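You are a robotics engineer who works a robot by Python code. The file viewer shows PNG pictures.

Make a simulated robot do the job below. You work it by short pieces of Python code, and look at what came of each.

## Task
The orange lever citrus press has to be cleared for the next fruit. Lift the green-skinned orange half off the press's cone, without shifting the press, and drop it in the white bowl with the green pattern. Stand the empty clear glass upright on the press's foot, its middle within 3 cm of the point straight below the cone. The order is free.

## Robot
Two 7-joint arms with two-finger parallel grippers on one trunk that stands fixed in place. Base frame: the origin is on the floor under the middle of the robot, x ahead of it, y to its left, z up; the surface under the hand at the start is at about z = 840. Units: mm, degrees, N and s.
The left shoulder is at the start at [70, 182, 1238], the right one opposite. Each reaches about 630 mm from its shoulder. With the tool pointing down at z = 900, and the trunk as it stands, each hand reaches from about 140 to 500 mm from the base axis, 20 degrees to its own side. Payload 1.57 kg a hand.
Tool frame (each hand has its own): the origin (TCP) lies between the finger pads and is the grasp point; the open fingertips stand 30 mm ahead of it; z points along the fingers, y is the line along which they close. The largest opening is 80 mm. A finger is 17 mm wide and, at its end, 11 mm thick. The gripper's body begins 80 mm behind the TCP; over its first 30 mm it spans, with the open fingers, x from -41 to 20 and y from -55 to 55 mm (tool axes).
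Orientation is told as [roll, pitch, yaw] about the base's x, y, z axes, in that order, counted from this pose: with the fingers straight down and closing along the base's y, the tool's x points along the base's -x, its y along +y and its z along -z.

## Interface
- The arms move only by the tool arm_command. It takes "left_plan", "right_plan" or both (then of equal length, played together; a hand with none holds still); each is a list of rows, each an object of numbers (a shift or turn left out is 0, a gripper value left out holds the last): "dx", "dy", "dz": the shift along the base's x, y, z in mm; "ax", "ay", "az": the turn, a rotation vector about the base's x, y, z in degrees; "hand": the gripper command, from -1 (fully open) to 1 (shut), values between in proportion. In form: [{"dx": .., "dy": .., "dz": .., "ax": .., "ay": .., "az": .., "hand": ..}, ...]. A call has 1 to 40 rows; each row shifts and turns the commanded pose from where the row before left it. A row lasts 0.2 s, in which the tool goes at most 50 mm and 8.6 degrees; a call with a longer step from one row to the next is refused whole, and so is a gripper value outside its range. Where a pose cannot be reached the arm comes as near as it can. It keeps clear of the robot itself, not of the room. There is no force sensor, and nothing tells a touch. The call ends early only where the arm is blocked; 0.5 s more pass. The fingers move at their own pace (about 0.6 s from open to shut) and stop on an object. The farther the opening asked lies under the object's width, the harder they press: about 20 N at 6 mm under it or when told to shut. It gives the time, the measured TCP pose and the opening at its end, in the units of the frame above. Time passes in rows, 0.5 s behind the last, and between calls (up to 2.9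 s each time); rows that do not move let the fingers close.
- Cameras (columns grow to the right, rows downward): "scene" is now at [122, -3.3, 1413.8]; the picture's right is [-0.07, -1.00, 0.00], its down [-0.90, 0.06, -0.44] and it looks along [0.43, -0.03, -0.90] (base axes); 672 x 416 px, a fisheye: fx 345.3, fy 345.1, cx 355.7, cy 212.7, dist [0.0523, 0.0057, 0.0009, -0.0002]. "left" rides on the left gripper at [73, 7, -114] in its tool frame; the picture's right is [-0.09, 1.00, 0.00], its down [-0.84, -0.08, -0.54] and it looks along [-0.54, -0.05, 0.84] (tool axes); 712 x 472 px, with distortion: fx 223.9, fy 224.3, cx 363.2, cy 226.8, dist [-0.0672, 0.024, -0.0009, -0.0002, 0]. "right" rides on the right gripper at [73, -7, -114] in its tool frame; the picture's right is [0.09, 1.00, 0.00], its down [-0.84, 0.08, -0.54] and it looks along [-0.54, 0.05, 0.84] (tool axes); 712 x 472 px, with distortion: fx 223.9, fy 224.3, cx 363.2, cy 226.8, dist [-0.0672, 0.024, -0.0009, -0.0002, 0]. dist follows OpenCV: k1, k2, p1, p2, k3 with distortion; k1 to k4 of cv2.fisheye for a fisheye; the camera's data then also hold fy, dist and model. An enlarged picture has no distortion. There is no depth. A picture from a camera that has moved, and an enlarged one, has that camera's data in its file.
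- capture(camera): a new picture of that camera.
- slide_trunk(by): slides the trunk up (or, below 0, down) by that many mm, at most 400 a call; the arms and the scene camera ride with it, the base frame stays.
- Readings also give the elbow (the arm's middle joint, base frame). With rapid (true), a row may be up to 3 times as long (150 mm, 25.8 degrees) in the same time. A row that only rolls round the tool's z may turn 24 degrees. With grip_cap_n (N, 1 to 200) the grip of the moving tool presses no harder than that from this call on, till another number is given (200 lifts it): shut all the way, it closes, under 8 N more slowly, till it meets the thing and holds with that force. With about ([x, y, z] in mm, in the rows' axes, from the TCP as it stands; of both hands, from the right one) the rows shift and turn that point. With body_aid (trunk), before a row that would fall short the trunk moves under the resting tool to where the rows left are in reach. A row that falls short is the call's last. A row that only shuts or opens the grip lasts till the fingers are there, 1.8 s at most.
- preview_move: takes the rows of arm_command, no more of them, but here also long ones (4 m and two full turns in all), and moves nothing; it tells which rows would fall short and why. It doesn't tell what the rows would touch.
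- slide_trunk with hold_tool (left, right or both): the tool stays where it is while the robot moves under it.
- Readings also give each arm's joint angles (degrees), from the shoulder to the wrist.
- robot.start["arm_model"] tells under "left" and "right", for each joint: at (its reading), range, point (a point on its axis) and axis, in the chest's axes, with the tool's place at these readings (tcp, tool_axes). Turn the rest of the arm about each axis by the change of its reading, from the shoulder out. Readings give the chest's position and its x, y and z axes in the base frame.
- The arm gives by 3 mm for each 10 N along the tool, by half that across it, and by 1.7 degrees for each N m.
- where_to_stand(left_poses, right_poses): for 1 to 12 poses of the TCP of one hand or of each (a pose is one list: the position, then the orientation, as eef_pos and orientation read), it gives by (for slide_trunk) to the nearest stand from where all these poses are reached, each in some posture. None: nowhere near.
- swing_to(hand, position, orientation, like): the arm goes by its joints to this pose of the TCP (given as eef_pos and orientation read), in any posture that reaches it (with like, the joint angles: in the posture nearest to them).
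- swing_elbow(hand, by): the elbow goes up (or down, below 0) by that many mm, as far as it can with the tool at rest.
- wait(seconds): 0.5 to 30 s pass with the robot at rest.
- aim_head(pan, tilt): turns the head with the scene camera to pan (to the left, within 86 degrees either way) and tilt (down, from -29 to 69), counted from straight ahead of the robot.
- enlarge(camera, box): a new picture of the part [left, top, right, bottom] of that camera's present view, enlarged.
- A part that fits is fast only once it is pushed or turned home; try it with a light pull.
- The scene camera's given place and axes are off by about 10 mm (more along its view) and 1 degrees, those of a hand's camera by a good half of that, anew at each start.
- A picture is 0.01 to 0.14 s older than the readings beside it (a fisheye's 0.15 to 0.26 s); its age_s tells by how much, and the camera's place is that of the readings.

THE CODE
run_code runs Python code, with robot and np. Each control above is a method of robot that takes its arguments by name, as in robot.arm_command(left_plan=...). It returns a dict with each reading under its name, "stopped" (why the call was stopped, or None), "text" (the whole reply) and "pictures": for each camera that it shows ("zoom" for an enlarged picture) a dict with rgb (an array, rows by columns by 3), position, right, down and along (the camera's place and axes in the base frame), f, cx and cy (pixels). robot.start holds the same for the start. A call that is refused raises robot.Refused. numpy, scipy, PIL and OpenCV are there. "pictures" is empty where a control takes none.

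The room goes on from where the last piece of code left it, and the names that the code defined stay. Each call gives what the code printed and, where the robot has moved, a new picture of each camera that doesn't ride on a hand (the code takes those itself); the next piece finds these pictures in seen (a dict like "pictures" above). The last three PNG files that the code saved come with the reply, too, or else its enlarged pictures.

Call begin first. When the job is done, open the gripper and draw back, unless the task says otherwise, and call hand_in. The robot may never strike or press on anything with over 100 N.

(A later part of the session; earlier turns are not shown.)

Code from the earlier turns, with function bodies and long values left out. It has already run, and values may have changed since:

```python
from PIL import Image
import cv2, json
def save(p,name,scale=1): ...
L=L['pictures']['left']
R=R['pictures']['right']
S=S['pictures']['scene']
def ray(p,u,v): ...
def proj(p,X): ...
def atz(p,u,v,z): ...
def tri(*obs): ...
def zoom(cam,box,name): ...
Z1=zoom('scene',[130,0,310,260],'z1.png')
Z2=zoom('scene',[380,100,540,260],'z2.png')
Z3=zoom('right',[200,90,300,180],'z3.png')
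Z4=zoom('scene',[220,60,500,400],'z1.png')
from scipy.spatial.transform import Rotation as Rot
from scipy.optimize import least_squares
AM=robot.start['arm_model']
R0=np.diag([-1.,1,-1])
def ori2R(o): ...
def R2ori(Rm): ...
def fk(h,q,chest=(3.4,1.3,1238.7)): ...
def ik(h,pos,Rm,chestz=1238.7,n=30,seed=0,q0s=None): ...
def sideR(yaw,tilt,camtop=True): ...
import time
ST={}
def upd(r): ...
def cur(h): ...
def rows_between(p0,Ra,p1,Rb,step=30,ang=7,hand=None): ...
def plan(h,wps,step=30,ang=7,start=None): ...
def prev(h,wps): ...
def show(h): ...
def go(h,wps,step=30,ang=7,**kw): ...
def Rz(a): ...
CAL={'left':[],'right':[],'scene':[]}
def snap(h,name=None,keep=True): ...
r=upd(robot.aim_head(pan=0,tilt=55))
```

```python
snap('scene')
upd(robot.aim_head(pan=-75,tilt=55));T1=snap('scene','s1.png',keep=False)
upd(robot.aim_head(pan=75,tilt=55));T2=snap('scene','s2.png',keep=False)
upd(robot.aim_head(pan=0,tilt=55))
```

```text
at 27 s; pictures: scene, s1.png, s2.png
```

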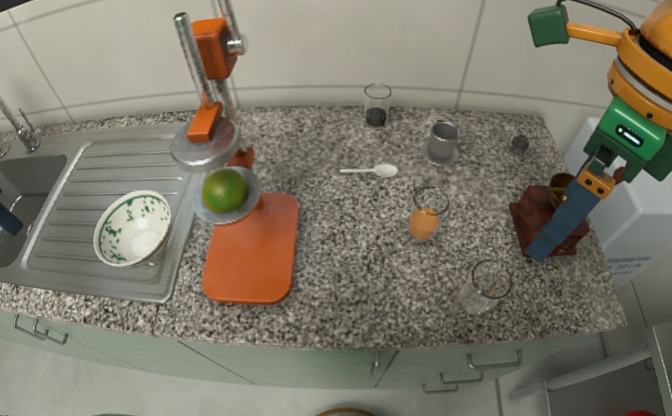

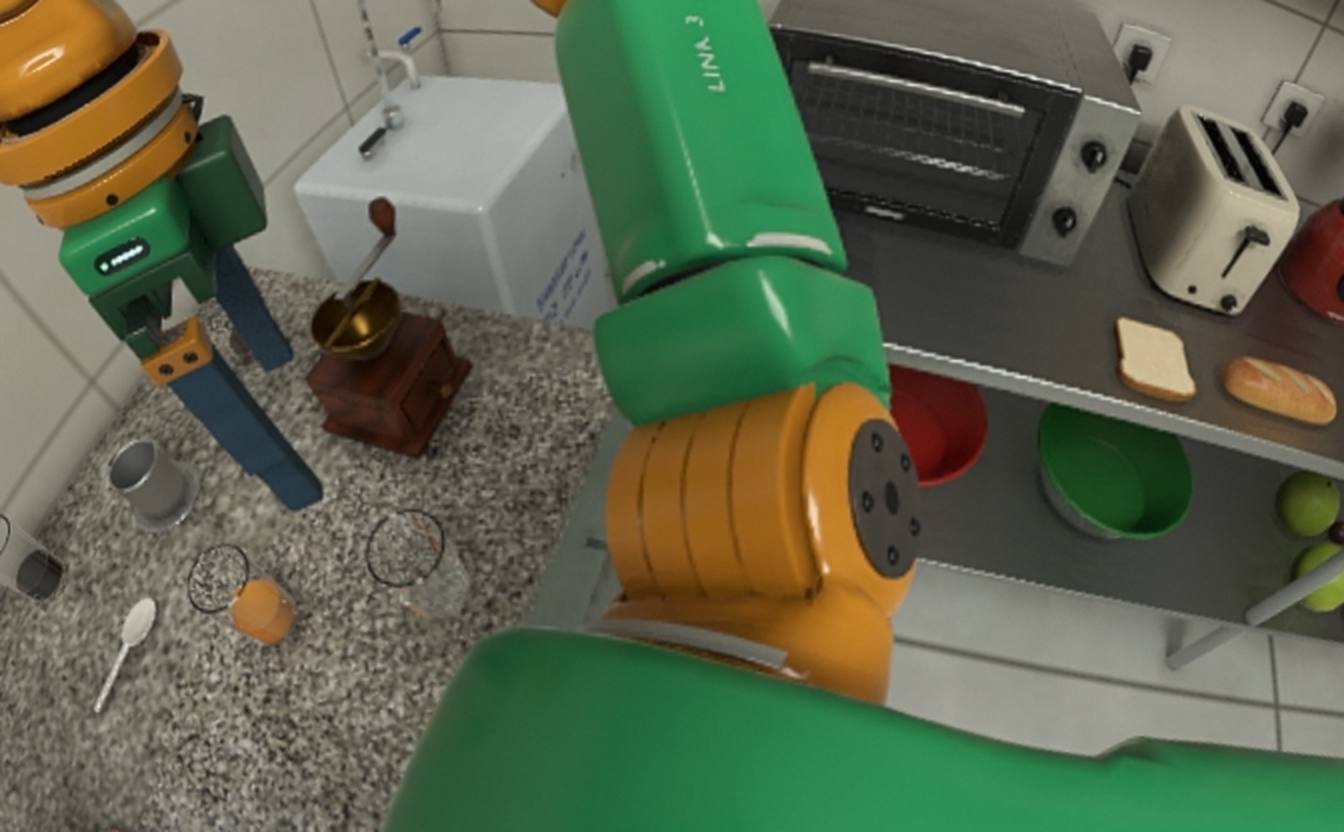

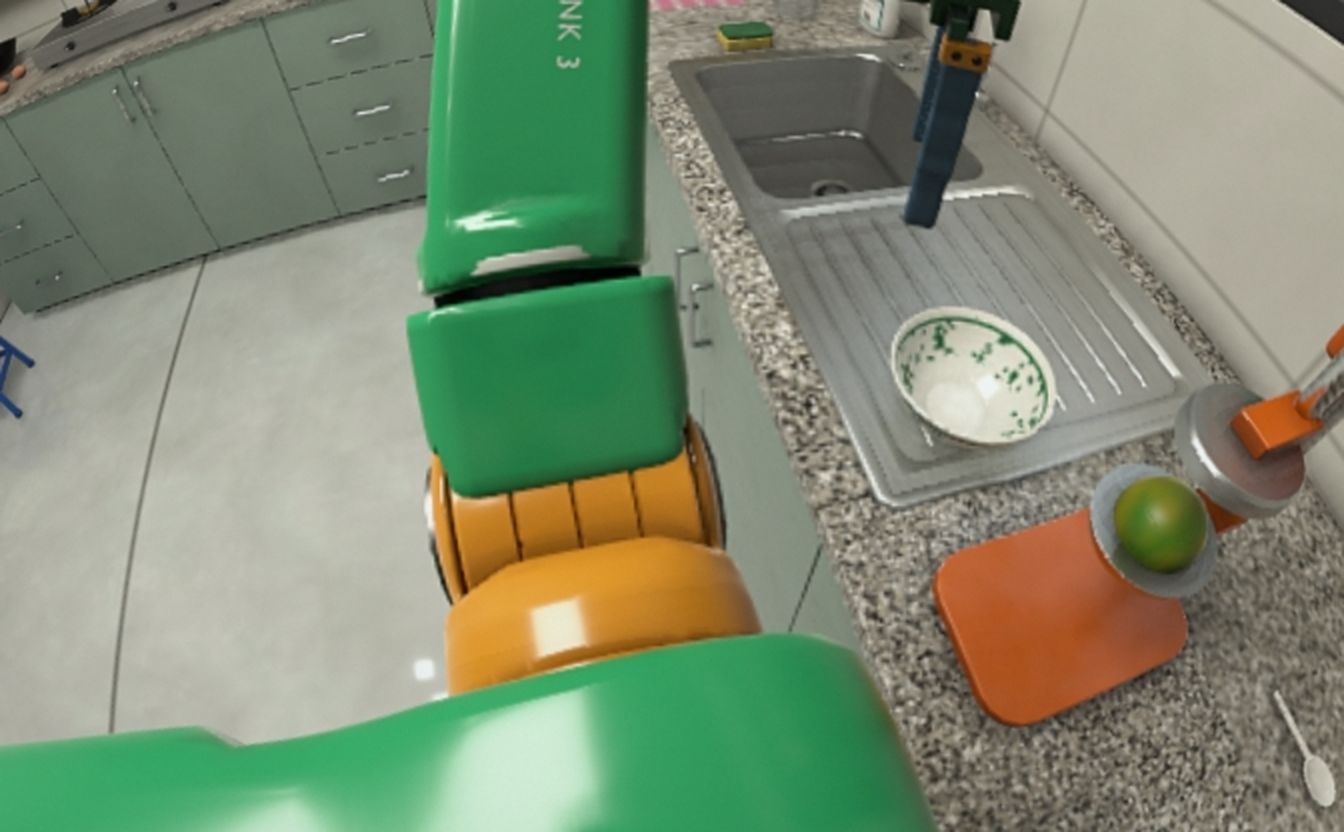

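```python
go('left',[((310,355,1160),sideR(-30,50))]);snap('left')
go('left',[((320,330,1100),sideR(-30,10))]);snap('left','l.png')
go('right',[((310,-200,1150),sideR(45,55))]);snap('right')
go('right',[((320,-200,1100),sideR(45,20))]);snap('right','r.png')
```

```text
left t 28.2 [ 309.7  356.6 1160.5] z [0.567, -0.322, -0.758] x [0.663, -0.368, 0.652] w 79.8 q [58.5, 121.4, -52.7, 108.8, 134.1, -61.6, 138.2] elb [-6.5, 377.0, 1300.9] chest 1238.7 stopped None
left t 30.5 [ 319.9  330.2 1100.7] z [0.852, -0.491, -0.182] x [0.156, -0.095, 0.983] w 79.8 q [116.5, 132.7, -123.5, 109.6, 150.2, -46.4, 91.3] elb [-44.8, 355.9, 1167.9] chest 1239.3 stopped None
right t 32.7 [ 309.7 -200.1 1150.1] z [0.405, 0.408, -0.818] x [0.58, 0.578, 0.575] w 80.0 q [138.0, 94.1, -108.9, 134.6, -70.7, 77.4, 0.0] elb [79.6, -404.3, 1237.0] chest 1239.0 stopped None
right t 34.2 [ 319.1 -201.  1101.2] z [0.669, 0.663, -0.337] x [0.236, 0.24, 0.941] w 80.0 q [135.5, 134.6, -133.4, 134.6, -70.2, 50.5, -48.4] elb [-20.3, -348.5, 1126.8] chest 1238.3 stopped None
at 34 s; pictures: scene, l.png, r.png
```

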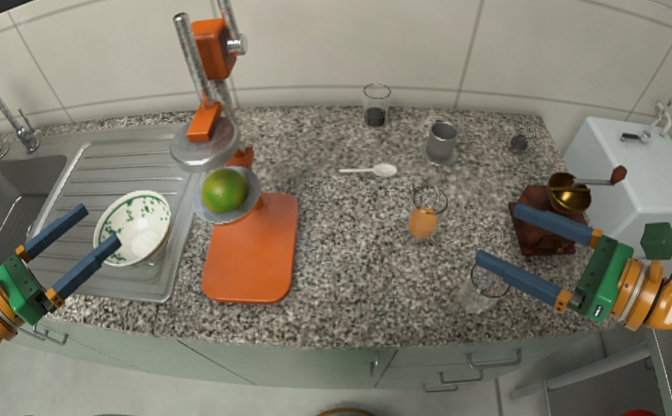

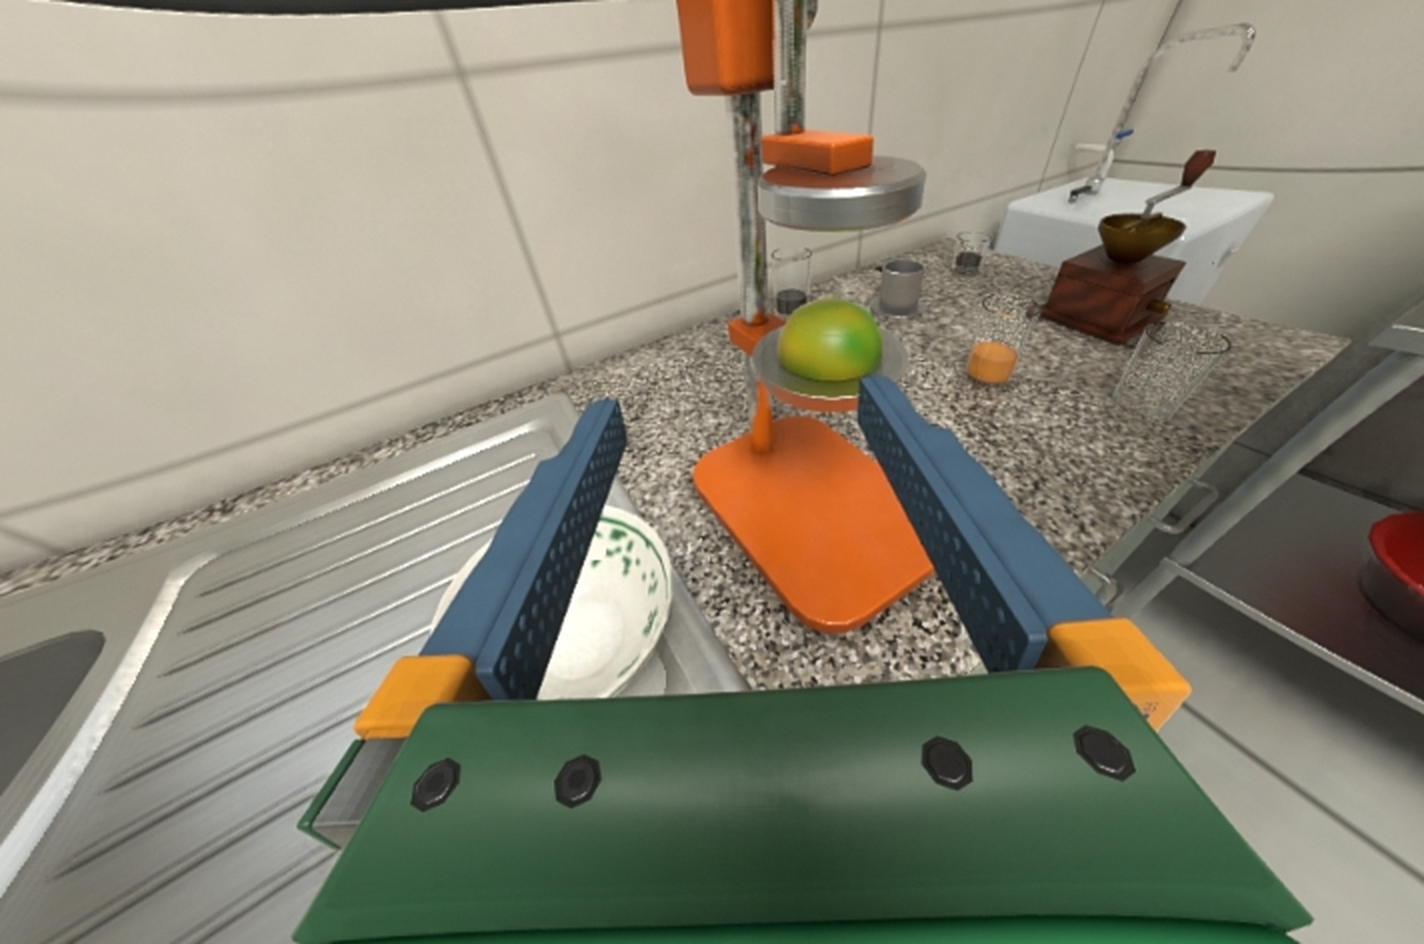

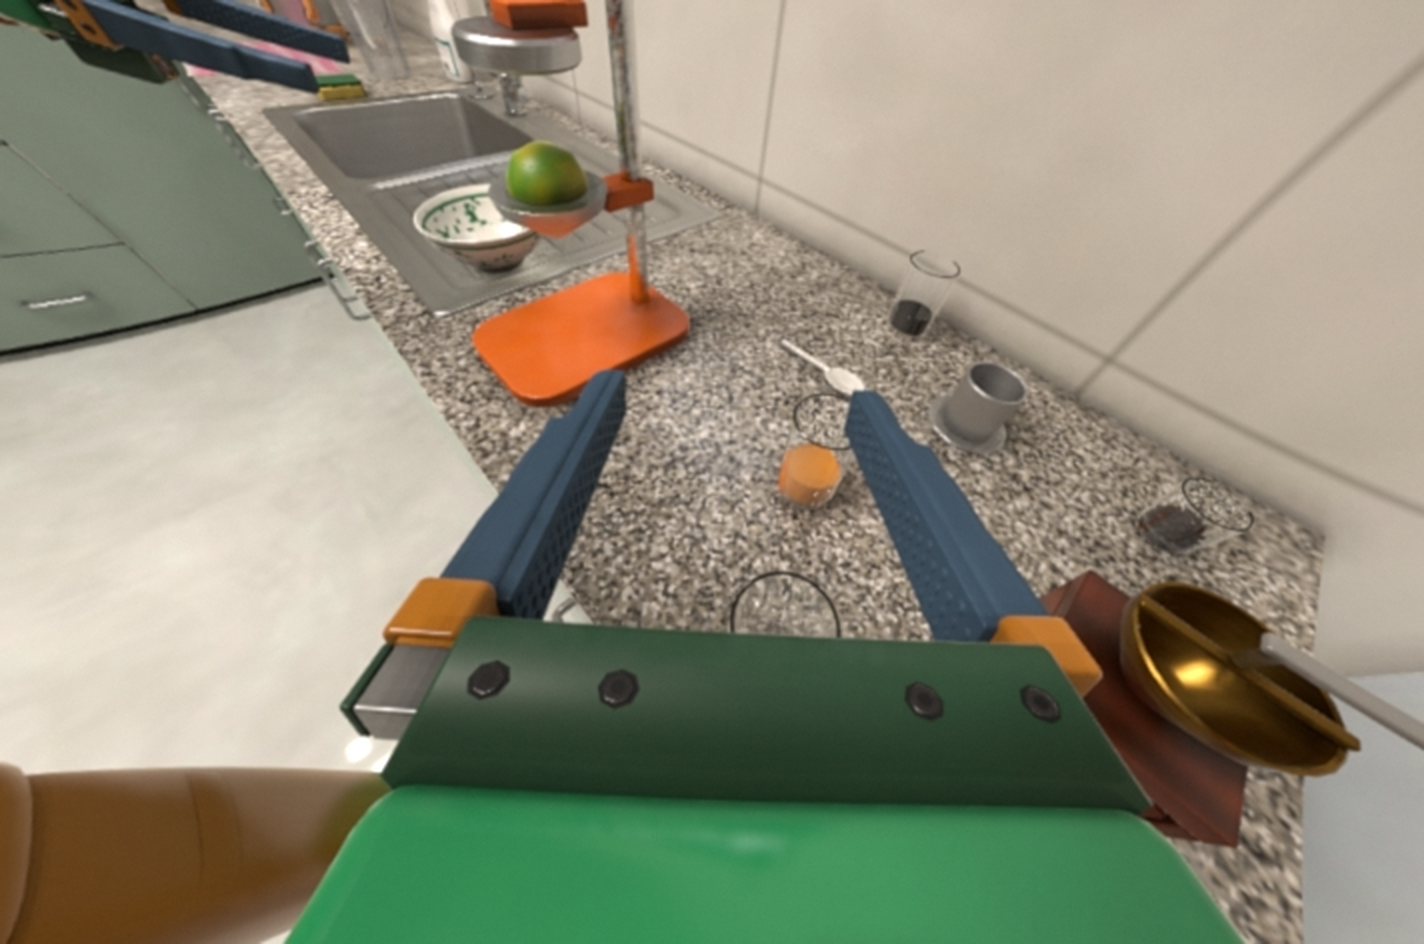

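```python
snap('scene')
views=[(h,p) for h in CAL for p in CAL[h]]+[('scene',S),('scene',T1),('scene',T2)]
print(len(views))
OFF={h:np.zeros(6) for h in CAL}
def corr(h,p,off=None):
    o=OFF[h] if off is None else off
    C=np.stack([p['right'],p['down'],p['along']],1).astype(float)
    U,_,Vt=np.linalg.svd(C);C=U@Vt
    q=dict(p);q['position']=np.array(p['position'])+C@o[:3]
    C2=C@Rot.from_rotvec(o[3:],degrees=True).as_matrix()
    q['right'],q['down'],q['along']=C2.T
    return q
XS=np.arange(280,800,1.5);YS=np.arange(-540,300,1.5)
GX,GY=np.meshgrid(XS,YS,indexing='ij')
def hmask(h,p):
    m=np.ones(p['rgb'].shape[:2],np.uint8)
    hsv=cv2.cvtColor(cv2.GaussianBlur(p['rgb'],(0,0),1.5),cv2.COLOR_RGB2HSV)
    m[hsv[...,1]>80]=0
    if h!='scene':
        m[315 if h=='right' else 335:]=0
    return cv2.erode(m,np.ones((3,3),np.uint8))
def rect(h,p,z):
    q=corr(h,p);P=np.stack([GX.ravel(),GY.ravel(),np.full(GX.size,z)],1)
    d=P-q['position'];cosv=d@q['along']/np.linalg.norm(d,axis=1)
    uv=proj(q,P).astype(np.float32);uv[cosv<0.45]=-100
    uv=uv.reshape(*GX.shape,2)
    g=cv2.cvtColor(p['rgb'],cv2.COLOR_RGB2GRAY).astype(np.float32)
    im=cv2.remap(g,uv[...,0],uv[...,1],cv2.INTER_CUBIC)
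    mk=cv2.remap(hmask(h,p),uv[...,0],uv[...,1],cv2.INTER_NEAREST)
    im=cv2.GaussianBlur(im,(0,0),1.0)-cv2.GaussianBlur(im,(0,0),5)
    return im,mk,uv
def matches(z,srch):
    RV=[rect(h,p,z) for h,p in views];M=[];w=16
    for a in range(len(views)):
      for b in range(a+1,len(views)):
        A,ma,ua=RV[a];B,mb,ub=RV[b]
        for i in range(w+srch,A.shape[0]-w-srch,36):
          for j in range(w+srch,A.shape[1]-w-srch,36):
            if ma[i-w:i+w+1,j-w:j+w+1].mean()<.98 or mb[i-w:i+w+1,j-w:j+w+1].mean()<.9: continue
            T=A[i-w:i+w+1,j-w:j+w+1]
            if T.std()<4: continue
            c=cv2.matchTemplate(B[i-w-srch:i+w+srch+1,j-w-srch:j+w+srch+1],T,cv2.TM_CCOEFF_NORMED)
            k,l=np.unravel_index(c.argmax(),c.shape)
            if c[k,l]<.62 or k in(0,2*srch) or l in (0,2*srch): continue
            dk=.5*(c[k-1,l]-c[k+1,l])/(c[k-1,l]-2*c[k,l]+c[k+1,l]);dl=.5*(c[k,l-1]-c[k,l+1])/(c[k,l-1]-2*c[k,l]+c[k,l+1])
            Xa=np.array([XS[i],YS[j],z]);Xb=Xa+1.5*np.array([k+dk-srch,l+dl-srch,0])
            qa=corr(*views[a]);qb=corr(*views[b])
            def cam(q,X):
                d=X-q['position'];d/=np.linalg.norm(d);return np.array([d@q['right'],d@q['down'],d@q['along']])
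            M.append((a,b,cam(qa,Xa),cam(qb,Xb)))
    return M
HS=['left','right','scene']
def solve(M,z,pv=True):
    ia=np.array([m[0] for m in M]);ib=np.array([m[1] for m in M]);da=np.array([m[2] for m in M]);db=np.array([m[3] for m in M])
    n=len(views)
    def res(x,raw=False):
        O=[];C=[]
        for k,(h,p) in enumerate(views):
            q=corr(h,p,x[6*HS.index(h):6*HS.index(h)+6]+x[19+6*k:25+6*k]);O.append(q['position']);C.append(np.stack([q['right'],q['down'],q['along']],1))
        O=np.array(O);C=np.array(C)
        def hit(i,d):
            w=np.einsum('nij,nj->ni',C[i],d);return O[i,:2]+w[:,:2]*((x[18]-O[i,2])/w[:,2])[:,None]
        e=hit(ia,da)-hit(ib,db)
        if raw: return e
        nn=np.linalg.norm(e,axis=1,keepdims=True);e=e/np.sqrt(1+(nn/2)**2)**.8
        return np.r_[e.ravel()/2,x[:18]/np.array([5,5,5,.6,.6,.6]*2+[10,10,10,1,1,1]),x[19:]/np.array([.7,.7,.7,.15,.15,.15]*n)]
    x0=np.r_[OFF['left'],OFF['right'],OFF['scene'],z,np.zeros(6*n)]
    s=least_squares(res,x0,max_nfev=25)
    e=np.linalg.norm(res(s.x,True),axis=1)
    print(len(M),'median',np.median(np.linalg.norm(res(x0,True),axis=1)),'->',np.median(e),np.bincount(np.r_[ia,ib],minlength=n))
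    for i,h in enumerate(HS): OFF[h]=s.x[6*i:6*i+6]
    return s.x
t0=time.time()
np.set_printoptions(suppress=True,precision=2)
M=matches(840,20);x=solve(M,840);print(OFF,x[18],time.time()-t0)
M=matches(x[18],6);x=solve(M,x[18]);print(OFF,x[18],time.time()-t0)
print(x[19:].reshape(-1,6));ZC=x[18]
```

```text
20
3987 median 13.303440167019994 -> 0.20394390412203145 [511 405 100   0   0 309 307 618 518 512 610 507 313 601 435 631 585 603
 223 186]
{'left': array([-4.29,  1.18,  5.62,  0.88,  0.29,  0.  ]), 'right': array([-3.07,  3.28, -2.66,  0.21, -0.29,  0.26]), 'scene': array([ 8.9 ,  0.03, 11.91, -0.09,  0.98, -0.42])} 841.0477487627808 19.147716999053955
5369 median 1.5747902842303494 -> 0.20729965718096524 [669 621 145  27  14 440 469 768 639 668 746 652 352 719 575 855 802 790
 556 231]
{'left': array([-4.24,  1.36,  5.89,  0.91,  0.28,  0.03]), 'right': array([-2.94,  3.27, -2.56,  0.21, -0.3 ,  0.26]), 'scene': array([ 8.85, -0.26, 12.01, -0.11,  0.98, -0.41])} 840.9833580526363 40.98941683769226
[[-0.12  0.44 -0.7   0.05 -0.02 -0.02]
 [ 0.03 -0.7  -0.37 -0.04  0.03 -0.09]
 [ 0.13  0.23 -0.15 -0.02 -0.03 -0.03]
 [ 0.24  0.06 -0.3   0.07 -0.04  0.07]
 [ 0.03  0.12  0.08 -0.06  0.    0.02]
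 [-0.33  0.33  0.71  0.12  0.03  0.04]
 [-0.07 -0.45  0.86 -0.07  0.04  0.02]
 [-0.28 -0.23  0.    0.06 -0.01  0.02]
 [-0.57  0.32  0.52  0.1   0.1  -0.08]
 [ 0.32 -0.36 -0.84 -0.04  0.05  0.01]
 [ 0.3  -0.01 -0.   -0.13 -0.08  0.02]
 [ 0.44 -0.79  0.18  0.11  0.04  0.03]
 [ 0.01  0.31 -0.75 -0.06 -0.02 -0.05]
 [-0.21  0.98  0.37 -0.03 -0.08  0.04]
 [-0.08 -0.17  0.47  0.01 -0.01  0.02]
 [-0.14 -0.16  0.    0.11 -0.02 -0.08]
 [-0.05 -0.18  0.47 -0.06  0.06  0.02]
 [-0.04  0.29 -0.44 -0.01  0.05  0.03]
 [-0.07 -0.3  -0.07 -0.02 -0.09 -0.08]
 [ 0.35  0.35  0.09 -0.03  0.03  0.09]]
at 34 s; pictures: none, as the robot has not moved
```

```python
def cz(h,box,name):
    p=robot.enlarge(camera=h,box=box)['pictures']['zoom']
    # enlarged pictures keep the camera's axes?
    base=robot.capture(camera=h)['pictures'][h]
    q=corr(h,base)
    Cb=np.stack([base['right'],base['down'],base['along']],1);Cq=np.stack([q['right'],q['down'],q['along']],1)
    D=Cq@np.linalg.inv(Cb)
    z=dict(p);z['position']=q['position']
    for k in('right','down','along'): z[k]=D@np.array(p[k])
    save(p,name);return z
ZL=cz('left',[340,50,490,230],'z1.png')
ZR=cz('right',[200,0,360,160],'z2.png')
ZS=cz('scene',[160,90,290,240],'z3.png')
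for z in (ZL,ZR,ZS): print(z['rgb'].shape,z['f'],z['cx'],z['cy'],z['position'])
```

```text
(475, 712, 3) 567.0 218.6 466.1 [ 234.69  374.9  1187.69]
(475, 712, 3) 626.3 598.8 662.0 [ 250.62 -256.61 1207.78]
(672, 672, 3) 1360.0 907.9 553.3 [ 138.     -8.36 1416.92]
at 34 s; pictures: z1.png, z2.png, z3.png
```

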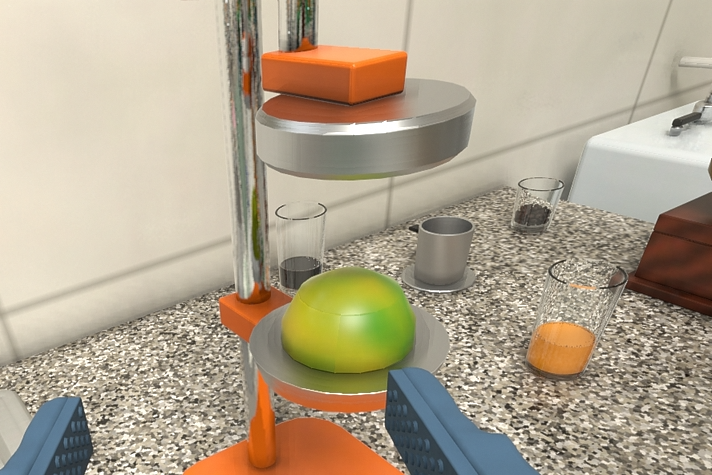

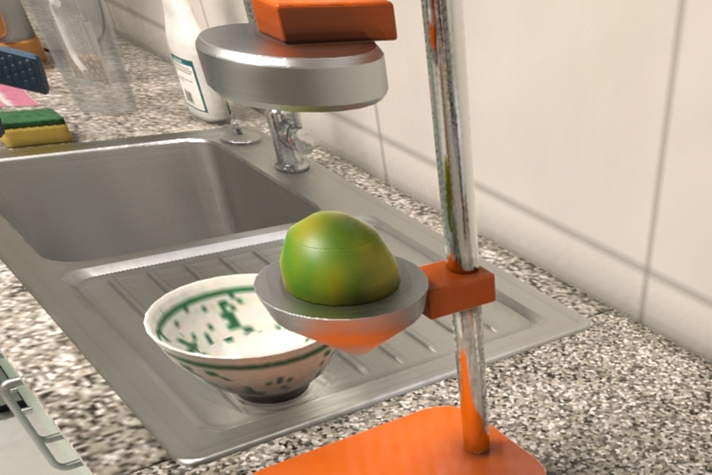

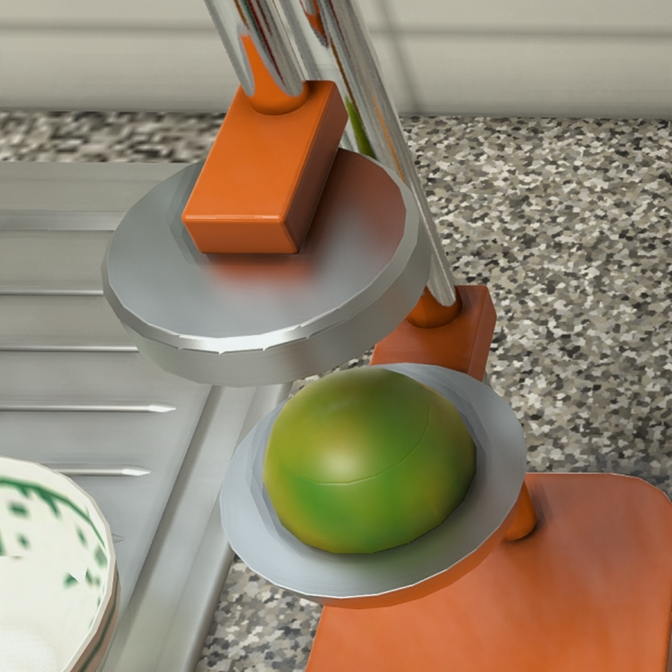

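```python
def circ(c,n=360):
    t=np.linspace(0,2*np.pi,n,endpoint=False);return np.stack([c[0]+c[3]*np.cos(t),c[1]+c[3]*np.sin(t),np.full(n,c[2])],1)
def fitc(obs,c0):
    def f(c):
        P=circ(c,1440);e=[]
        for p,pts in obs:
            uv=proj(p,P)
            e+=[np.min(np.linalg.norm(uv-np.array(t),axis=1)) for t in pts]
        return np.array(e)
    def g(c):
        e=[]
        for p,pts in obs:
            for u,v in pts:
                X=atz(p,u,v,c[2]);o,d=ray(p,u,v);e.append((np.linalg.norm(X[:2]-c[:2])-c[3])*abs(d[2])**.5)
        return np.array(e)
    s=least_squares(g,np.array(c0,float));print(s.x,'px',f(s.x).round(1));return s.x
dish=fitc([(ZL,[(249,343),(262,370),(300,388),(350,394),(440,360),(448,338),(435,317),(270,314)]),(ZR,[(254,284),(270,306),(330,319),(390,314),(420,298),(428,283),(410,262),(270,265)]),(ZS,[(221,505),(245,560),(330,597),(430,580),(500,525),(526,455),(495,390),(420,364),(245,440)])],(440,188,1030,52))
orb=fitc([(ZL,[(282,340),(300,364),(345,374),(390,367),(414,342)]),(ZR,[(283,283),(305,300),(345,306),(385,298),(400,280)]),(ZS,[(270,505),(300,541),(355,554),(420,535),(465,492)])],(440,188,1030,35))
cupb=fitc([(ZL,[(258,155),(285,174),(340,180),(410,173),(455,157)]),(ZR,[(210,88),(245,105),(310,111),(360,107),(385,95)]),(ZS,[(135,345),(180,377),(245,386),(330,368),(400,322)])],(440,188,1120,52))
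print('orange top',tri((ZL,353,268),(ZR,330,211)))
print('funnel tip',atz(ZR,360,352,990),atz(ZR,360,352,980))
print('post base',tri((ZL,262,462),(ZR,476,448),(ZS,517,525)))
# glass
def zc(h,z,base):
    q=corr(h,base)
    Cb=np.stack([base['right'],base['down'],base['along']],1);Cq=np.stack([q['right'],q['down'],q['along']],1)
    D=Cq@np.linalg.inv(Cb);z=dict(z);z['position']=q['position']
    for k in('right','down','along'): z[k]=D@np.array(z[k])
    return z
Z2c=zc('scene',Z2,S);Z3c=zc('right',Z3,R)
gl=fitc([(Z2c,[(298,440),(315,398),(365,381),(425,404),(458,465),(440,508),(390,523),(328,497)]),(Z3c,[(206,230),(222,175),(275,152),(345,180),(400,245),(408,310),(350,360),(255,326)])],(347,-216,948,35))
for p,pts in [(Z2c,[(254,530),(275,570),(320,590)]),(Z3c,[(440,152),(475,190),(487,235),(470,275)])]:
    print([atz(p,u,v,841)[:2]-gl[:2] for u,v in pts],[np.linalg.norm(atz(p,u,v,841)[:2]-gl[:2]) for u,v in pts])
bw=fitc([(corr('left',CAL['left'][4]),[(452/2,90/2),(490/2,190/2),(590/2,243/2),(665/2,205/2),(684/2,130/2),(655/2,30/2)]),(corr('left',L),[(805/2,360/2),(840/2,285/2),(915/2,257/2),(985/2,325/2),(950/2,400/2)]),(corr('right',R),[(1029/2,450/2),(1080/2,492/2),(1160/2,455/2),(1196/2,390/2),(1150/2,353/2),(1070/2,378/2)]),(ZR,[(144,320),(175,287),(240,274),(175,352),(250,362)])],(440,420,920,80))
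```

```text
[ 449.93  178.5  1019.49   54.55] px [0.1 1.3 0.4 0.1 2.6 0.6 1.7 1.  0.5 0.3 1.1 0.6 0.1 0.5 0.4 0.5 0.6 0.5
 0.8 2.  0.5 1.4 0.6 0.5 0.6]
[ 449.6   179.24 1019.94   36.53] px [2.2 0.3 0.2 1.2 1.2 0.7 1.2 0.3 1.  1.3 2.3 0.3 0.1 1.4 1.7]
[ 450.17  179.67 1115.73   44.51] px [0.6 1.  0.3 0.4 0.3 0.4 0.8 0.3 0.3 0.2 3.1 0.8 1.1 1.3 0.1]
orange top (array([ 450.4,  176.3, 1059.6]), [0.3, 0.3])
funnel tip [436.45 146.33 990.  ] [444.99 164.83 980.  ]
post base (array([544.6, 178.3, 856.5]), [0.5, 0.6, 0.9])
[ 356.48 -240.86  919.17   34.21] px [0.4 0.9 0.2 0.8 0.5 2.  0.3 2.1 1.6 1.3 2.1 2.1 0.5 2.5 0.2 1.3]
[array([-1.7 , 33.29]), array([-22.87,  27.2 ]), array([-34.33,   7.8 ])] [np.float64(33.33475121827189), np.float64(35.54218486237838), np.float64(35.201671533907295)]
[array([-28.42,  20.87]), array([-15.6 ,  32.83]), array([ 1.19, 35.43]), array([17.71, 26.26])] [np.float64(35.25582700256974), np.float64(36.34598442868371), np.float64(35.449727172679005), np.float64(31.67695552649855)]
[457.3  420.07 908.94  88.04] px [1.  2.2 2.1 1.5 0.5 1.2 2.5 1.4 0.2 1.5 0.2 1.  1.1 0.8 1.1 0.6 0.8 2.
 1.6 0.3 0.8 4.2]
at 34 s; pictures: none, as the robot has not moved
```

```python
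OC=np.array([449.8,178.9,1020.])
YAW=-25;RO=sideR(YAW,0)
pre=OC+[0,0,20]-130*RO[:,2]
prev('left',[(pre,RO),(OC+[0,0,12],RO),(OC+[0,0,58],RO),(pre+[0,0,38],RO)])
go('left',[(pre,RO)],step=20,ang=5)
pl=snap('left','l.png')
ZR2=cz('right',[60,0,340,150],'z2.png')
ZL2=cz('left',[290,90,450,250],'z1.png')
```

```text
7 left hand would fall short: row 2, 3, 4, 5, 6, 7 (row 2: joint 2, 3 at its end (1 is at the shoulder); short by 33.0 mm and 3.0 degrees; another posture of the arm reaches the last pose; with body_aid the robot looks for a place from which the rows are in reach)
left t 35.7 [ 329.2  261.7 1056.9] z [0.892, -0.449, -0.052] x [0.045, -0.026, 0.999] w 79.8 q [129.9, 146.2, -146.8, 118.5, 142.9, -34.8, 80.1] elb [-52.6, 313.8, 1111.8] chest 1238.0 stopped None
at 36 s; pictures: scene, l.png, z2.png, z1.png
```

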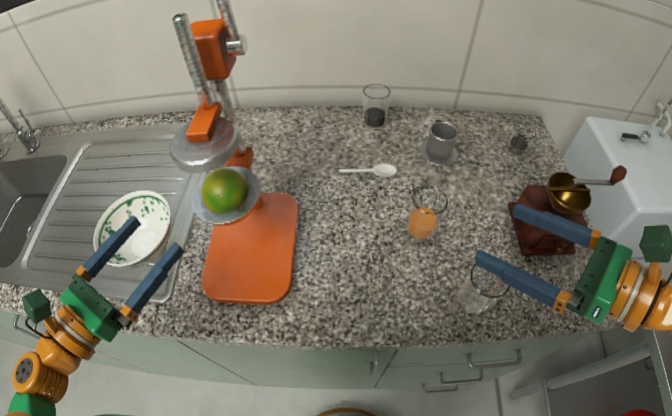

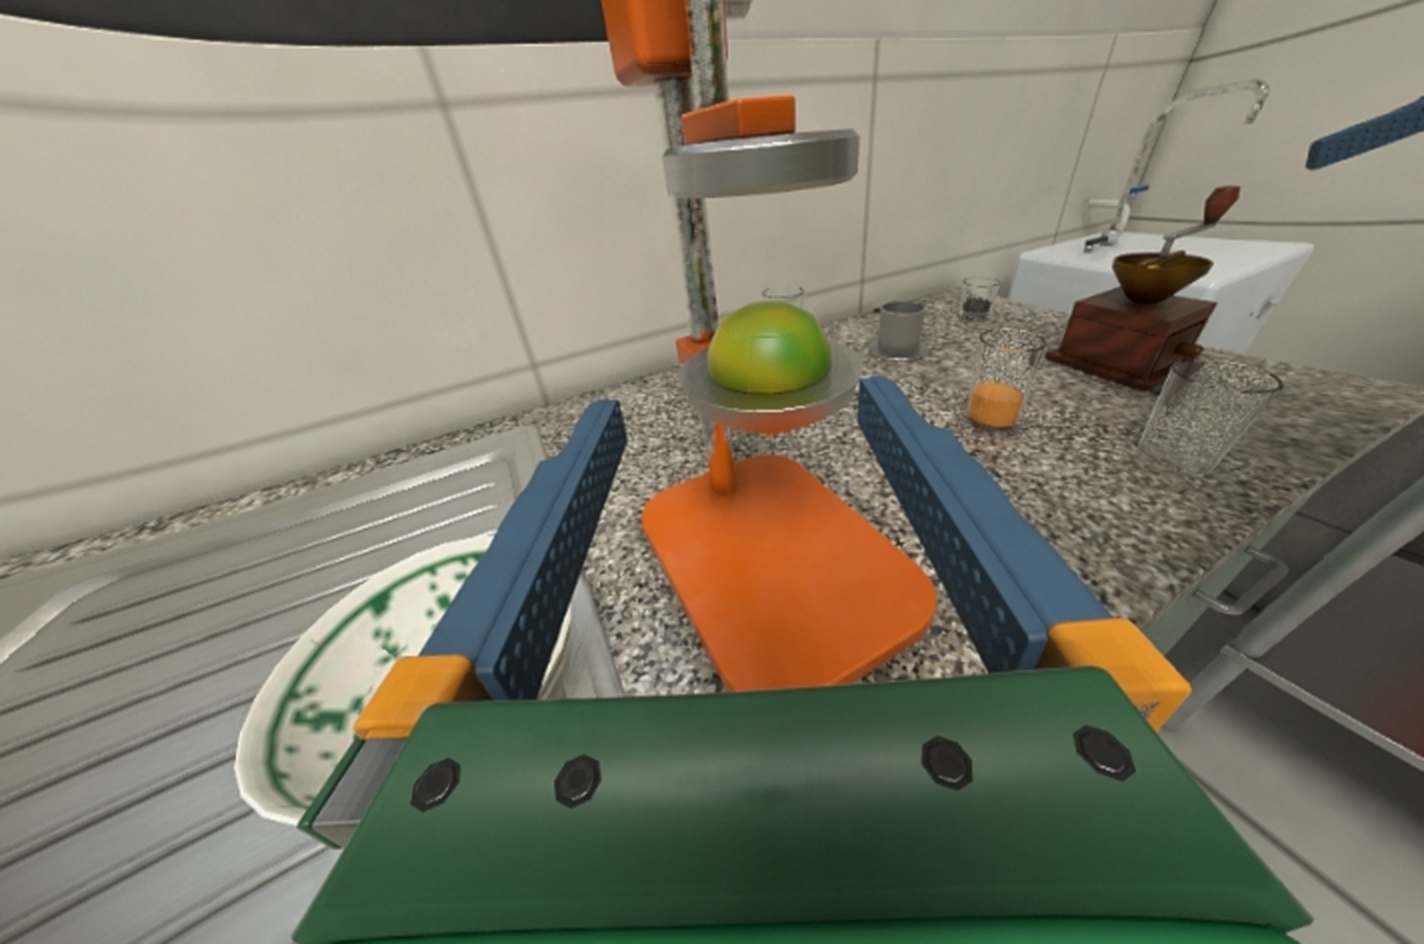

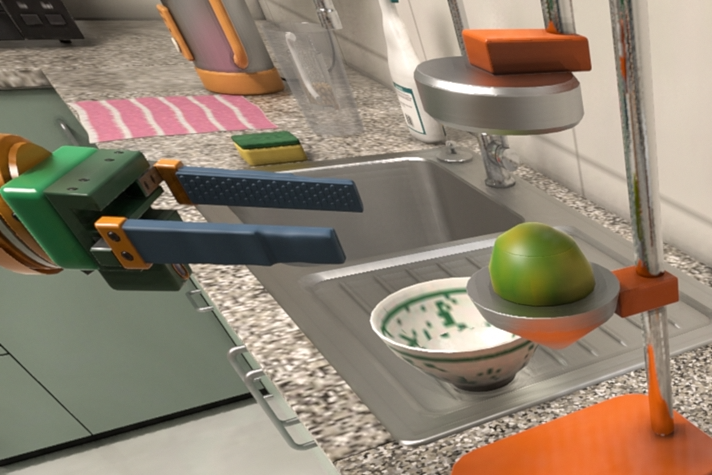

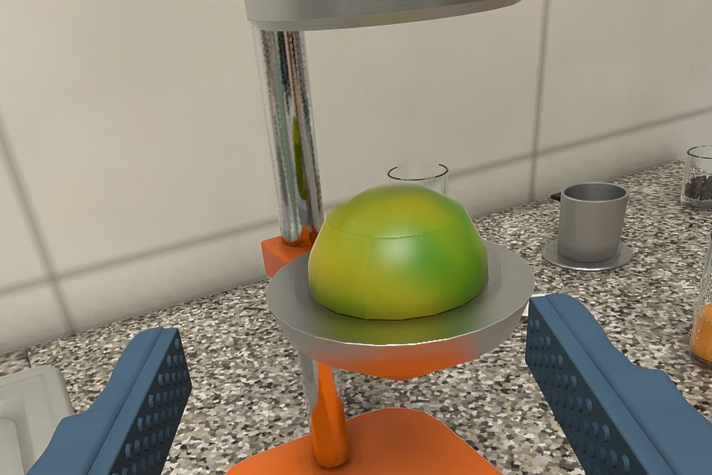

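```python
np.set_printoptions(suppress=True,precision=1)
RO=sideR(YAW,3)
qn=np.array(ST['left_joint angles'])
for nm,pos,Rm in [('grasp',OC+[0,0,12],RO),('pre',OC+[0,0,20]-130*RO[:,2],RO),('free',np.array([290,380,1130.]),sideR(-25,15))]:
    print(nm)
    for s in ik('left',pos,Rm,n=25)[:12]: print('   ',round(s[0]),s[1],s[2])
```

```text
grasp
    37 [ -9.5  38.6  -9.1 107.1 111.4  -7.7 104.1] [  63.9  315.7 1065.1]
    37 [  -5.4   49.5  -21.1  107.1 -118.5   -6.1  -18.2] [  77.4  343.  1090. ]
    37 [ 18.1  65.2 -57.6 107.1 -87.6 -27.1 -35.1] [ 115.5  372.4 1139.7]
    37 [ 27.1  67.1 -69.2 107.1 -85.2 -31.5 -34.5] [ 124.9  374.9 1150. ]
    37 [  -8.4   42.9  -13.3  107.1  -37.8    3.9 -103.7] [  68.2  326.9 1074.2]
    37 [ -8.6  42.2 -12.5 107.1 -46.6   4.4 -95.4] [  67.4  325.  1072.6]
    37 [ 25.4  66.8 -67.  107.2 -85.5 -30.7 -34.7] [ 123.2  374.6 1148.2]
    30 [ -7.3   7.4  16.5 106.9 -99.2  41.3 -68.3] [  64.6  216.6 1022.3]
    11 [   1.7  -11.7   34.2  107.1 -110.4   63.1  -75.1] [  95.4  150.1 1023.2]
    6 [  82.9   59.8 -140.7  107.2  -72.2  -57.8  -27.2] [ 189.   363.6 1207.1]
    1 [  86.5  -11.3  146.3  107.2  -12.4 -114.4   27.9] [ 285.2  151.4 1207.4]
    0 [  -6.9   46.7  -17.5  107.1   33.1    3.7 -171.9] [  73.1  336.3 1083. ]
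pre
    21 [-35.2   9.   36.8 122.7 -72.5  50.5 -79. ] [ -37.8  229.5 1053.9]
    21 [ -17.8   94.7  -52.6  123.  -100.6  -60.5  -22.1] [  83.1  400.9 1235.3]
    21 [  -5.1   94.1  -64.6  123.  -101.3  -59.3  -21.8] [  79.3  401.1 1233.9]
    21 [   0.7   93.9  -70.1  123.  -101.5  -58.8  -21.7] [  77.8  401.1 1233.3]
    21 [  21.3   93.7  -89.8  123.  -102.4  -57.3  -21.3] [  73.1  401.2 1231.6]
    21 [  52.4   94.3 -119.4  123.  -103.9  -55.   -20.7] [  65.8  401.1 1228.5]
    21 [-25.7  -2.1  45.4 123.  -82.3  65.6 -74.7] [ -10.1  190.1 1034.8]
    15 [  66.    95.1 -132.1  123.  -104.8  -53.6  -20.2] [  61.3  400.8 1226.5]
    11 [ -54.7   41.1   21.6  123.   -11.3   21.7 -128.6] [ -47.4  331.7 1129.9]
    9 [ -57.2   45.8   20.2  123.     5.    21.4 -143.4] [ -41.3  344.  1141.8]
    8 [ -57.7   46.8   19.9  123.     8.3   21.6 -146.4] [ -39.9  346.4 1144.2]
    4 [-61.6 106.9 -18.1 122.9 -93.  -75.2 -23.9] [ 130.2  392.8 1247.6]
free
    21 [-45.4  38.6  73.2 105.2 124.1 -70.2 119. ] [ -36.9  335.  1123.7]
    20 [  44.4  127.1  -93.3  105.1   34.2   55.8 -133.8] [ -10.7  369.4 1319.4]
    19 [-14.3  31.8  77.5 105.1 102.7 -96.1 130.1] [  32.4  315.8 1069.2]
    18 [  72.8  129.4 -100.6  105.1    6.8   49.  -111.1] [ -47.3  364.5 1270.6]
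    18 [  74.   129.5 -101.1  105.1    5.7   49.  -110.3] [ -48.4  364.3 1268.1]
    17 [  77.1  129.9 -101.8  105.1    2.4   48.8 -107.4] [ -51.1  363.4 1261.7]
    16 [ -17.9  130.9  -76.7  105.1 -107.6  -89.3   20.8] [ 113.6  361.  1358. ]
    13 [ 102.8  134.2 -106.   105.1  -26.3   52.8  -83.4] [ -61.9  353.3 1202.2]
    10 [ 113.3  136.6 -106.5  105.5  -37.6   57.   -74.1] [ -59.3  347.5 1175.9]
    10 [-55.7  41.   72.9 105.1 -47.3  63.3 -67.1] [ -50.3  341.5 1148.5]
    10 [ 117.7  137.4 -107.   105.1  138.7  -59.5  108.5] [ -56.1  345.4 1164.8]
    9 [ -40.5  135.   -73.6  105.1   83.9  106.  -162.7] [ 165.2  351.3 1341.2]
at 36 s; pictures: none, as the robot has not moved
```

```python
FP=np.array([380,490,1220.]);FR=sideR(0,15)
wps=[((300,360,1130),sideR(-20,12)),(FP,FR)]
prev('left',wps)
for s in ik('left',FP,FR,n=30): print('   ',round(s[0]),s[1],s[2])
```

```text
4 every row is in reach
    34 [ 96.5 113.2 -84.2  90.3 -51.4  35.5 -41.8] [   4.6  391.3 1233.6]
    31 [ 68.9 115.7 -71.5  90.3 -23.5  27.8 -60.8] [   1.9  387.7 1272.8]
    31 [-35.3  64.5  72.5  90.4 -79.8  54.6 -29.7] [  32.8  388.3 1174.4]
    29 [ 54.5 118.3 -66.1  90.3  -2.   26.1 -77.1] [   5.6  383.7 1295.9]
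    28 [ 141.1   30.9  105.9   90.4  110.2   87.2 -124.6] [ 185.2  312.5 1372.6]
    26 [ 44.1 120.7 -63.2  90.3  15.7  26.8 -90.6] [  11.4  379.7 1313.6]
    22 [ 25.4  48.3  60.1  90.3  64.4 -92.5 145.1] [ 136.6  357.9 1125.8]
    21 [-20.2  62.   66.8  90.3  92.5 -62.3 151.3] [  49.6  384.5 1157.1]
    18 [ 130.    28.7  100.8   90.3  120.3   96.9 -120. ] [ 211.3  305.9 1352.3]
    3 [  53.6   37.5   65.9   90.4 -142.6  112.   -50.9] [ 205.2  331.1 1151.3]
    3 [-63.2  66.8  85.6  90.3 115.2 -42.7 145.3] [  12.7  391.4 1208. ]
    3 [  42.4  121.2  -62.7   90.3 -161.2  -27.1   87.1] [  12.8  378.9 1316.7]
    2 [  55.3   36.9   66.4   90.3   35.4 -112.9  127.7] [ 208.8  329.5 1154.3]
    0 [-65.7  66.9  86.8  90.3 116.6 -41.8 144.6] [  11.4  391.5 1211.1]
    0 [ 169.7   40.1  116.2   90.4   86.    60.7 -128.5] [ 107.1  337.8 1388.8]
    0 [-65.9  66.9  86.9  90.4 -63.3  41.7 -35.4] [  11.3  391.5 1211.3]
    0 [-65.9  66.9  87.   90.4 -63.2  41.7 -35.5] [  11.3  391.5 1211.4]
at 36 s; pictures: scene
```

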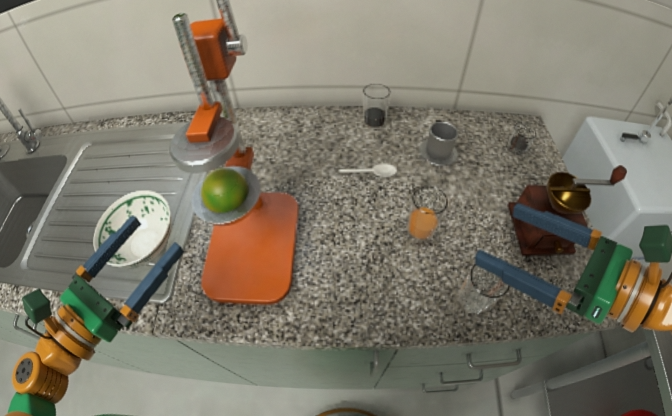

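```python
for q7 in (-40,-20,0,20):
    p,Rm,_=fk('left',[10,90,-85,80,-90,0,q7]);print(q7,p,Rm[:,2].round(2).tolist(),Rm[:,0].round(2).tolist())
QT=[10,90,-85,80,-90,-3,-5]
FP,FR,_=fk('left',QT)
U,_,Vt=np.linalg.svd(FR);FR=U@Vt
wps=[((300,360,1130),sideR(-20,12)),((380,470,1160),sideR(0,12)),(FP,FR)]
print(FP,FR.round(2).tolist());prev('left',wps)
```

```text
-40 [180.9 494.3 830.2] [0.26, 0.17, -0.95] [0.77, -0.63, 0.09]
-20 [180.9 494.3 830.2] [0.26, 0.17, -0.95] [0.92, -0.34, 0.19]
0 [180.9 494.3 830.2] [0.26, 0.17, -0.95] [0.97, -0.0, 0.26]
20 [180.9 494.3 830.2] [0.26, 0.17, -0.95] [0.89, 0.34, 0.3]
[191.4 494.2 833.3] [[0.95, -0.04, 0.31], [-0.1, -0.98, 0.17], [0.29, -0.2, -0.94]]
8 left hand would fall short: row 8 (row 8: joint 3 at its end (1 is at the shoulder); short by 4.0 mm and 0.0 degrees; another posture of the arm reaches the last pose; with body_aid the robot looks for a place from which the rows are in reach)
at 36 s; pictures: scene
```

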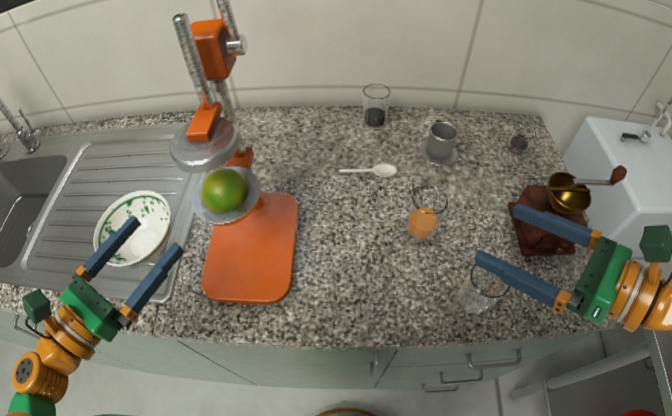

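```python
for q7 in (-40,-20,0,20):
    p,Rm,_=fk('left',[50,90,-62,75,-90,-3,q7]);print(q7,p,Rm[:,2].round(2).tolist(),Rm[:,0].round(2).tolist())
QT=[50,90,-62,75,-90,-3,0]
FP,FR,_=fk('left',QT)
U,_,Vt=np.linalg.svd(FR);FR=U@Vt
wps=[((300,360,1130),sideR(-20,12)),((380,470,1160),sideR(0,12)),(FP,FR)]
print(FP,FR.round(2).tolist());prev('left',wps)
```

```text
-40 [ 477.4  528.4 1165.1] [0.95, 0.26, -0.15] [0.28, -0.63, 0.72]
-20 [ 477.4  528.4 1165.1] [0.95, 0.26, -0.15] [0.23, -0.34, 0.91]
0 [ 477.4  528.5 1165.1] [0.95, 0.26, -0.15] [0.16, -0.01, 0.99]
20 [ 477.4  528.5 1165. ] [0.95, 0.26, -0.15] [0.06, 0.32, 0.95]
[ 477.4  528.5 1165.1] [[0.16, 0.25, 0.95], [-0.01, -0.97, 0.26], [0.99, -0.05, -0.15]]
6 left hand would fall short: row 6 (row 6: joint 3 at its end (1 is at the shoulder); short by 4.0 mm and 0.0 degrees; another posture of the arm reaches the last pose; with body_aid the robot looks for a place from which the rows are in reach)
at 36 s; pictures: scene
```

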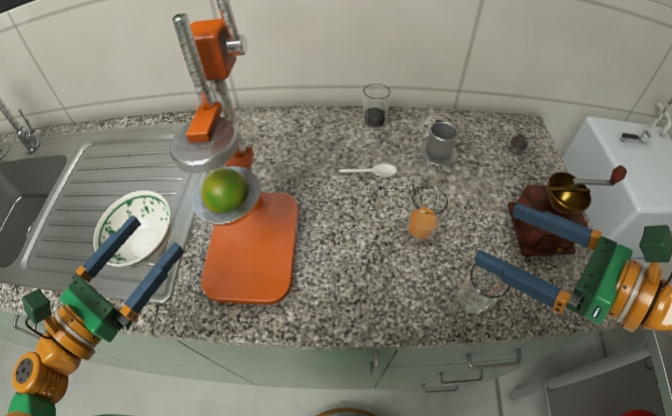

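```python
go('left',wps)
qn=np.array(ST['left_joint angles'])
sol=ik('left',FP,FR,q0s=[np.array([10,90,-22,75,-90,-3,0.])]);print(sol)
for s in np.linspace(0,1,9):
    p,Rm,pt=fk('left',qn+(np.array([10,90,-22,75,-90,-3,0.])-qn)*s);print(p,Rm[:,2].round(2).tolist(),pt[3])
```

```text
left t 39.1 [ 474.   526.3 1166.9] z [0.955, 0.253, -0.152] x [0.16, -0.009, 0.987] w 79.8 q [123.8, 92.2, -132.4, 77.2, 147.3, 0.2, 120.6] elb [85.3, 400.9, 1229.5] chest 1237.0 stopped None
[(np.float64(56.99148680214924), array([ 10.,  90., -22.,  75., -90.,  -3.,  -0.]), array([  92. ,  400.2, 1234.6]))]
[ 473.6  525.6 1170.8] [0.96, 0.25, -0.15] [  85.3  400.7 1231. ]
[ 472.7  527.  1170.1] [0.95, 0.25, -0.16] [  85.3  400.8 1233.1]
[ 472.2  528.7 1168.5] [0.95, 0.26, -0.17] [  85.9  400.8 1234.8]
[ 472.1  530.8 1167. ] [0.95, 0.27, -0.18] [  86.9  400.7 1236. ]
[ 472.4  533.  1166.1] [0.94, 0.28, -0.18] [  88.2  400.6 1236.8]
[ 473.3  534.5 1166.3] [0.94, 0.29, -0.17] [  89.5  400.5 1236.9]
[ 474.7  534.4 1167. ] [0.94, 0.29, -0.16] [  90.7  400.4 1236.5]
[ 476.2  532.3 1167.1] [0.95, 0.28, -0.15] [  91.6  400.3 1235.7]
[ 477.5  528.4 1165.1] [0.95, 0.26, -0.15] [  92.   400.2 1234.6]
at 39 s; pictures: scene
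```

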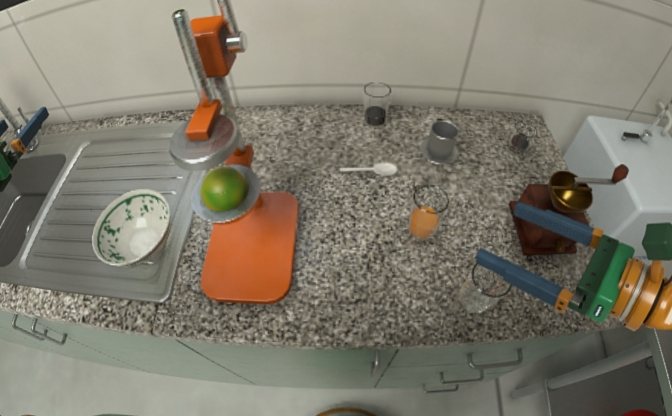

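```python
QT=[0,85,-20,78,-90,-12,-2]
p,Rm,_=fk('left',QT);U,_,Vt=np.linalg.svd(Rm);Rm=U@Vt
print(p,Rm.round(2).tolist())
r=upd(robot.swing_to(hand='left',position=p.tolist(),orientation=R2ori(Rm).tolist(),like=QT));show('left')
pre=OC+[0,0,20]-130*RO[:,2]
wps=[((370,400,1110),sideR(-10,8)),((325,290,1060),RO),(pre,RO)]
prev('left',wps+[(OC+[0,0,12],RO),(OC+[0,0,58],RO),(pre+[0,0,38],RO)])
```

```text
[ 476.2  496.9 1111.3] [[0.15, 0.19, 0.97], [0.01, -0.98, 0.19], [0.99, -0.02, -0.15]]
left t 43.7 [ 475.8  497.5 1109.3] z [0.97, 0.195, -0.148] x [0.149, 0.007, 0.989] w 79.8 q [75.1, 89.7, -98.4, 80.1, -82.2, -14.5, -4.7] elb [91.6, 401.5, 1216.2] chest 1227.3 stopped None
10 every row is in reach
at 44 s; pictures: scene
```

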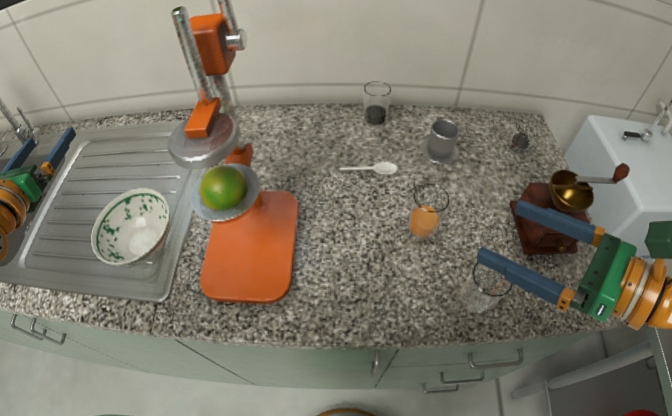

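```python
go('left',wps,step=25,ang=5)
prev('left',[(OC+[0,0,12],RO),(OC+[0,0,58],RO),(pre+[0,0,38],RO)])
pl=snap('left')
ZL2=cz('left',[280,90,460,260],'z1.png')
def draw(p,items,name,scale=1):
    im=np.ascontiguousarray(cv2.resize(p['rgb'],None,fx=scale,fy=scale,interpolation=cv2.INTER_CUBIC))
    for P,col in items:
        for u,v in proj(p,P): 
            if abs(u)<5000 and abs(v)<5000: cv2.circle(im,(int(round((u+.5)*scale-.5)),int(round((v+.5)*scale-.5))),1,col,-1)
    Image.fromarray(im).save(name)
def toolpts(h,pts):
    p,Rm=cur(h);return p+np.array(pts,float)@Rm.T
def fing(h):
    w=ST[h+'_width']/2
    return toolpts(h,[(x,s*w,z) for s in(-1,1) for x in(-8.5,8.5) for z in np.arange(-60,31,3)]+[(x,s*w,30) for s in(-1,1) for x in np.arange(-8.5,8.6,1)])
draw(ZL2,[(circ(dish,60),(255,0,0)),(circ(orb,60),(0,0,255)),(fing('left'),(255,255,0))],'z1.png',2)
ZR2=cz('right',[120,20,330,150],'z2.png')
draw(ZR2,[(circ(dish,60),(255,0,0)),(circ(orb,60),(0,0,255)),(fing('left'),(255,255,0))],'z2.png',2)
```

```text
left t 47.7 [ 333.6  235.3 1048. ] z [0.901, -0.43, -0.049] x [0.046, -0.018, 0.999] w 79.8 q [62.7, 97.1, -126.9, 124.2, -106.1, -51.8, -18.4] elb [54.4, 400.0, 1225.3] chest 1231.7 stopped None
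5 every row is in reach
at 48 s; pictures: scene, z1.png, z2.png
```

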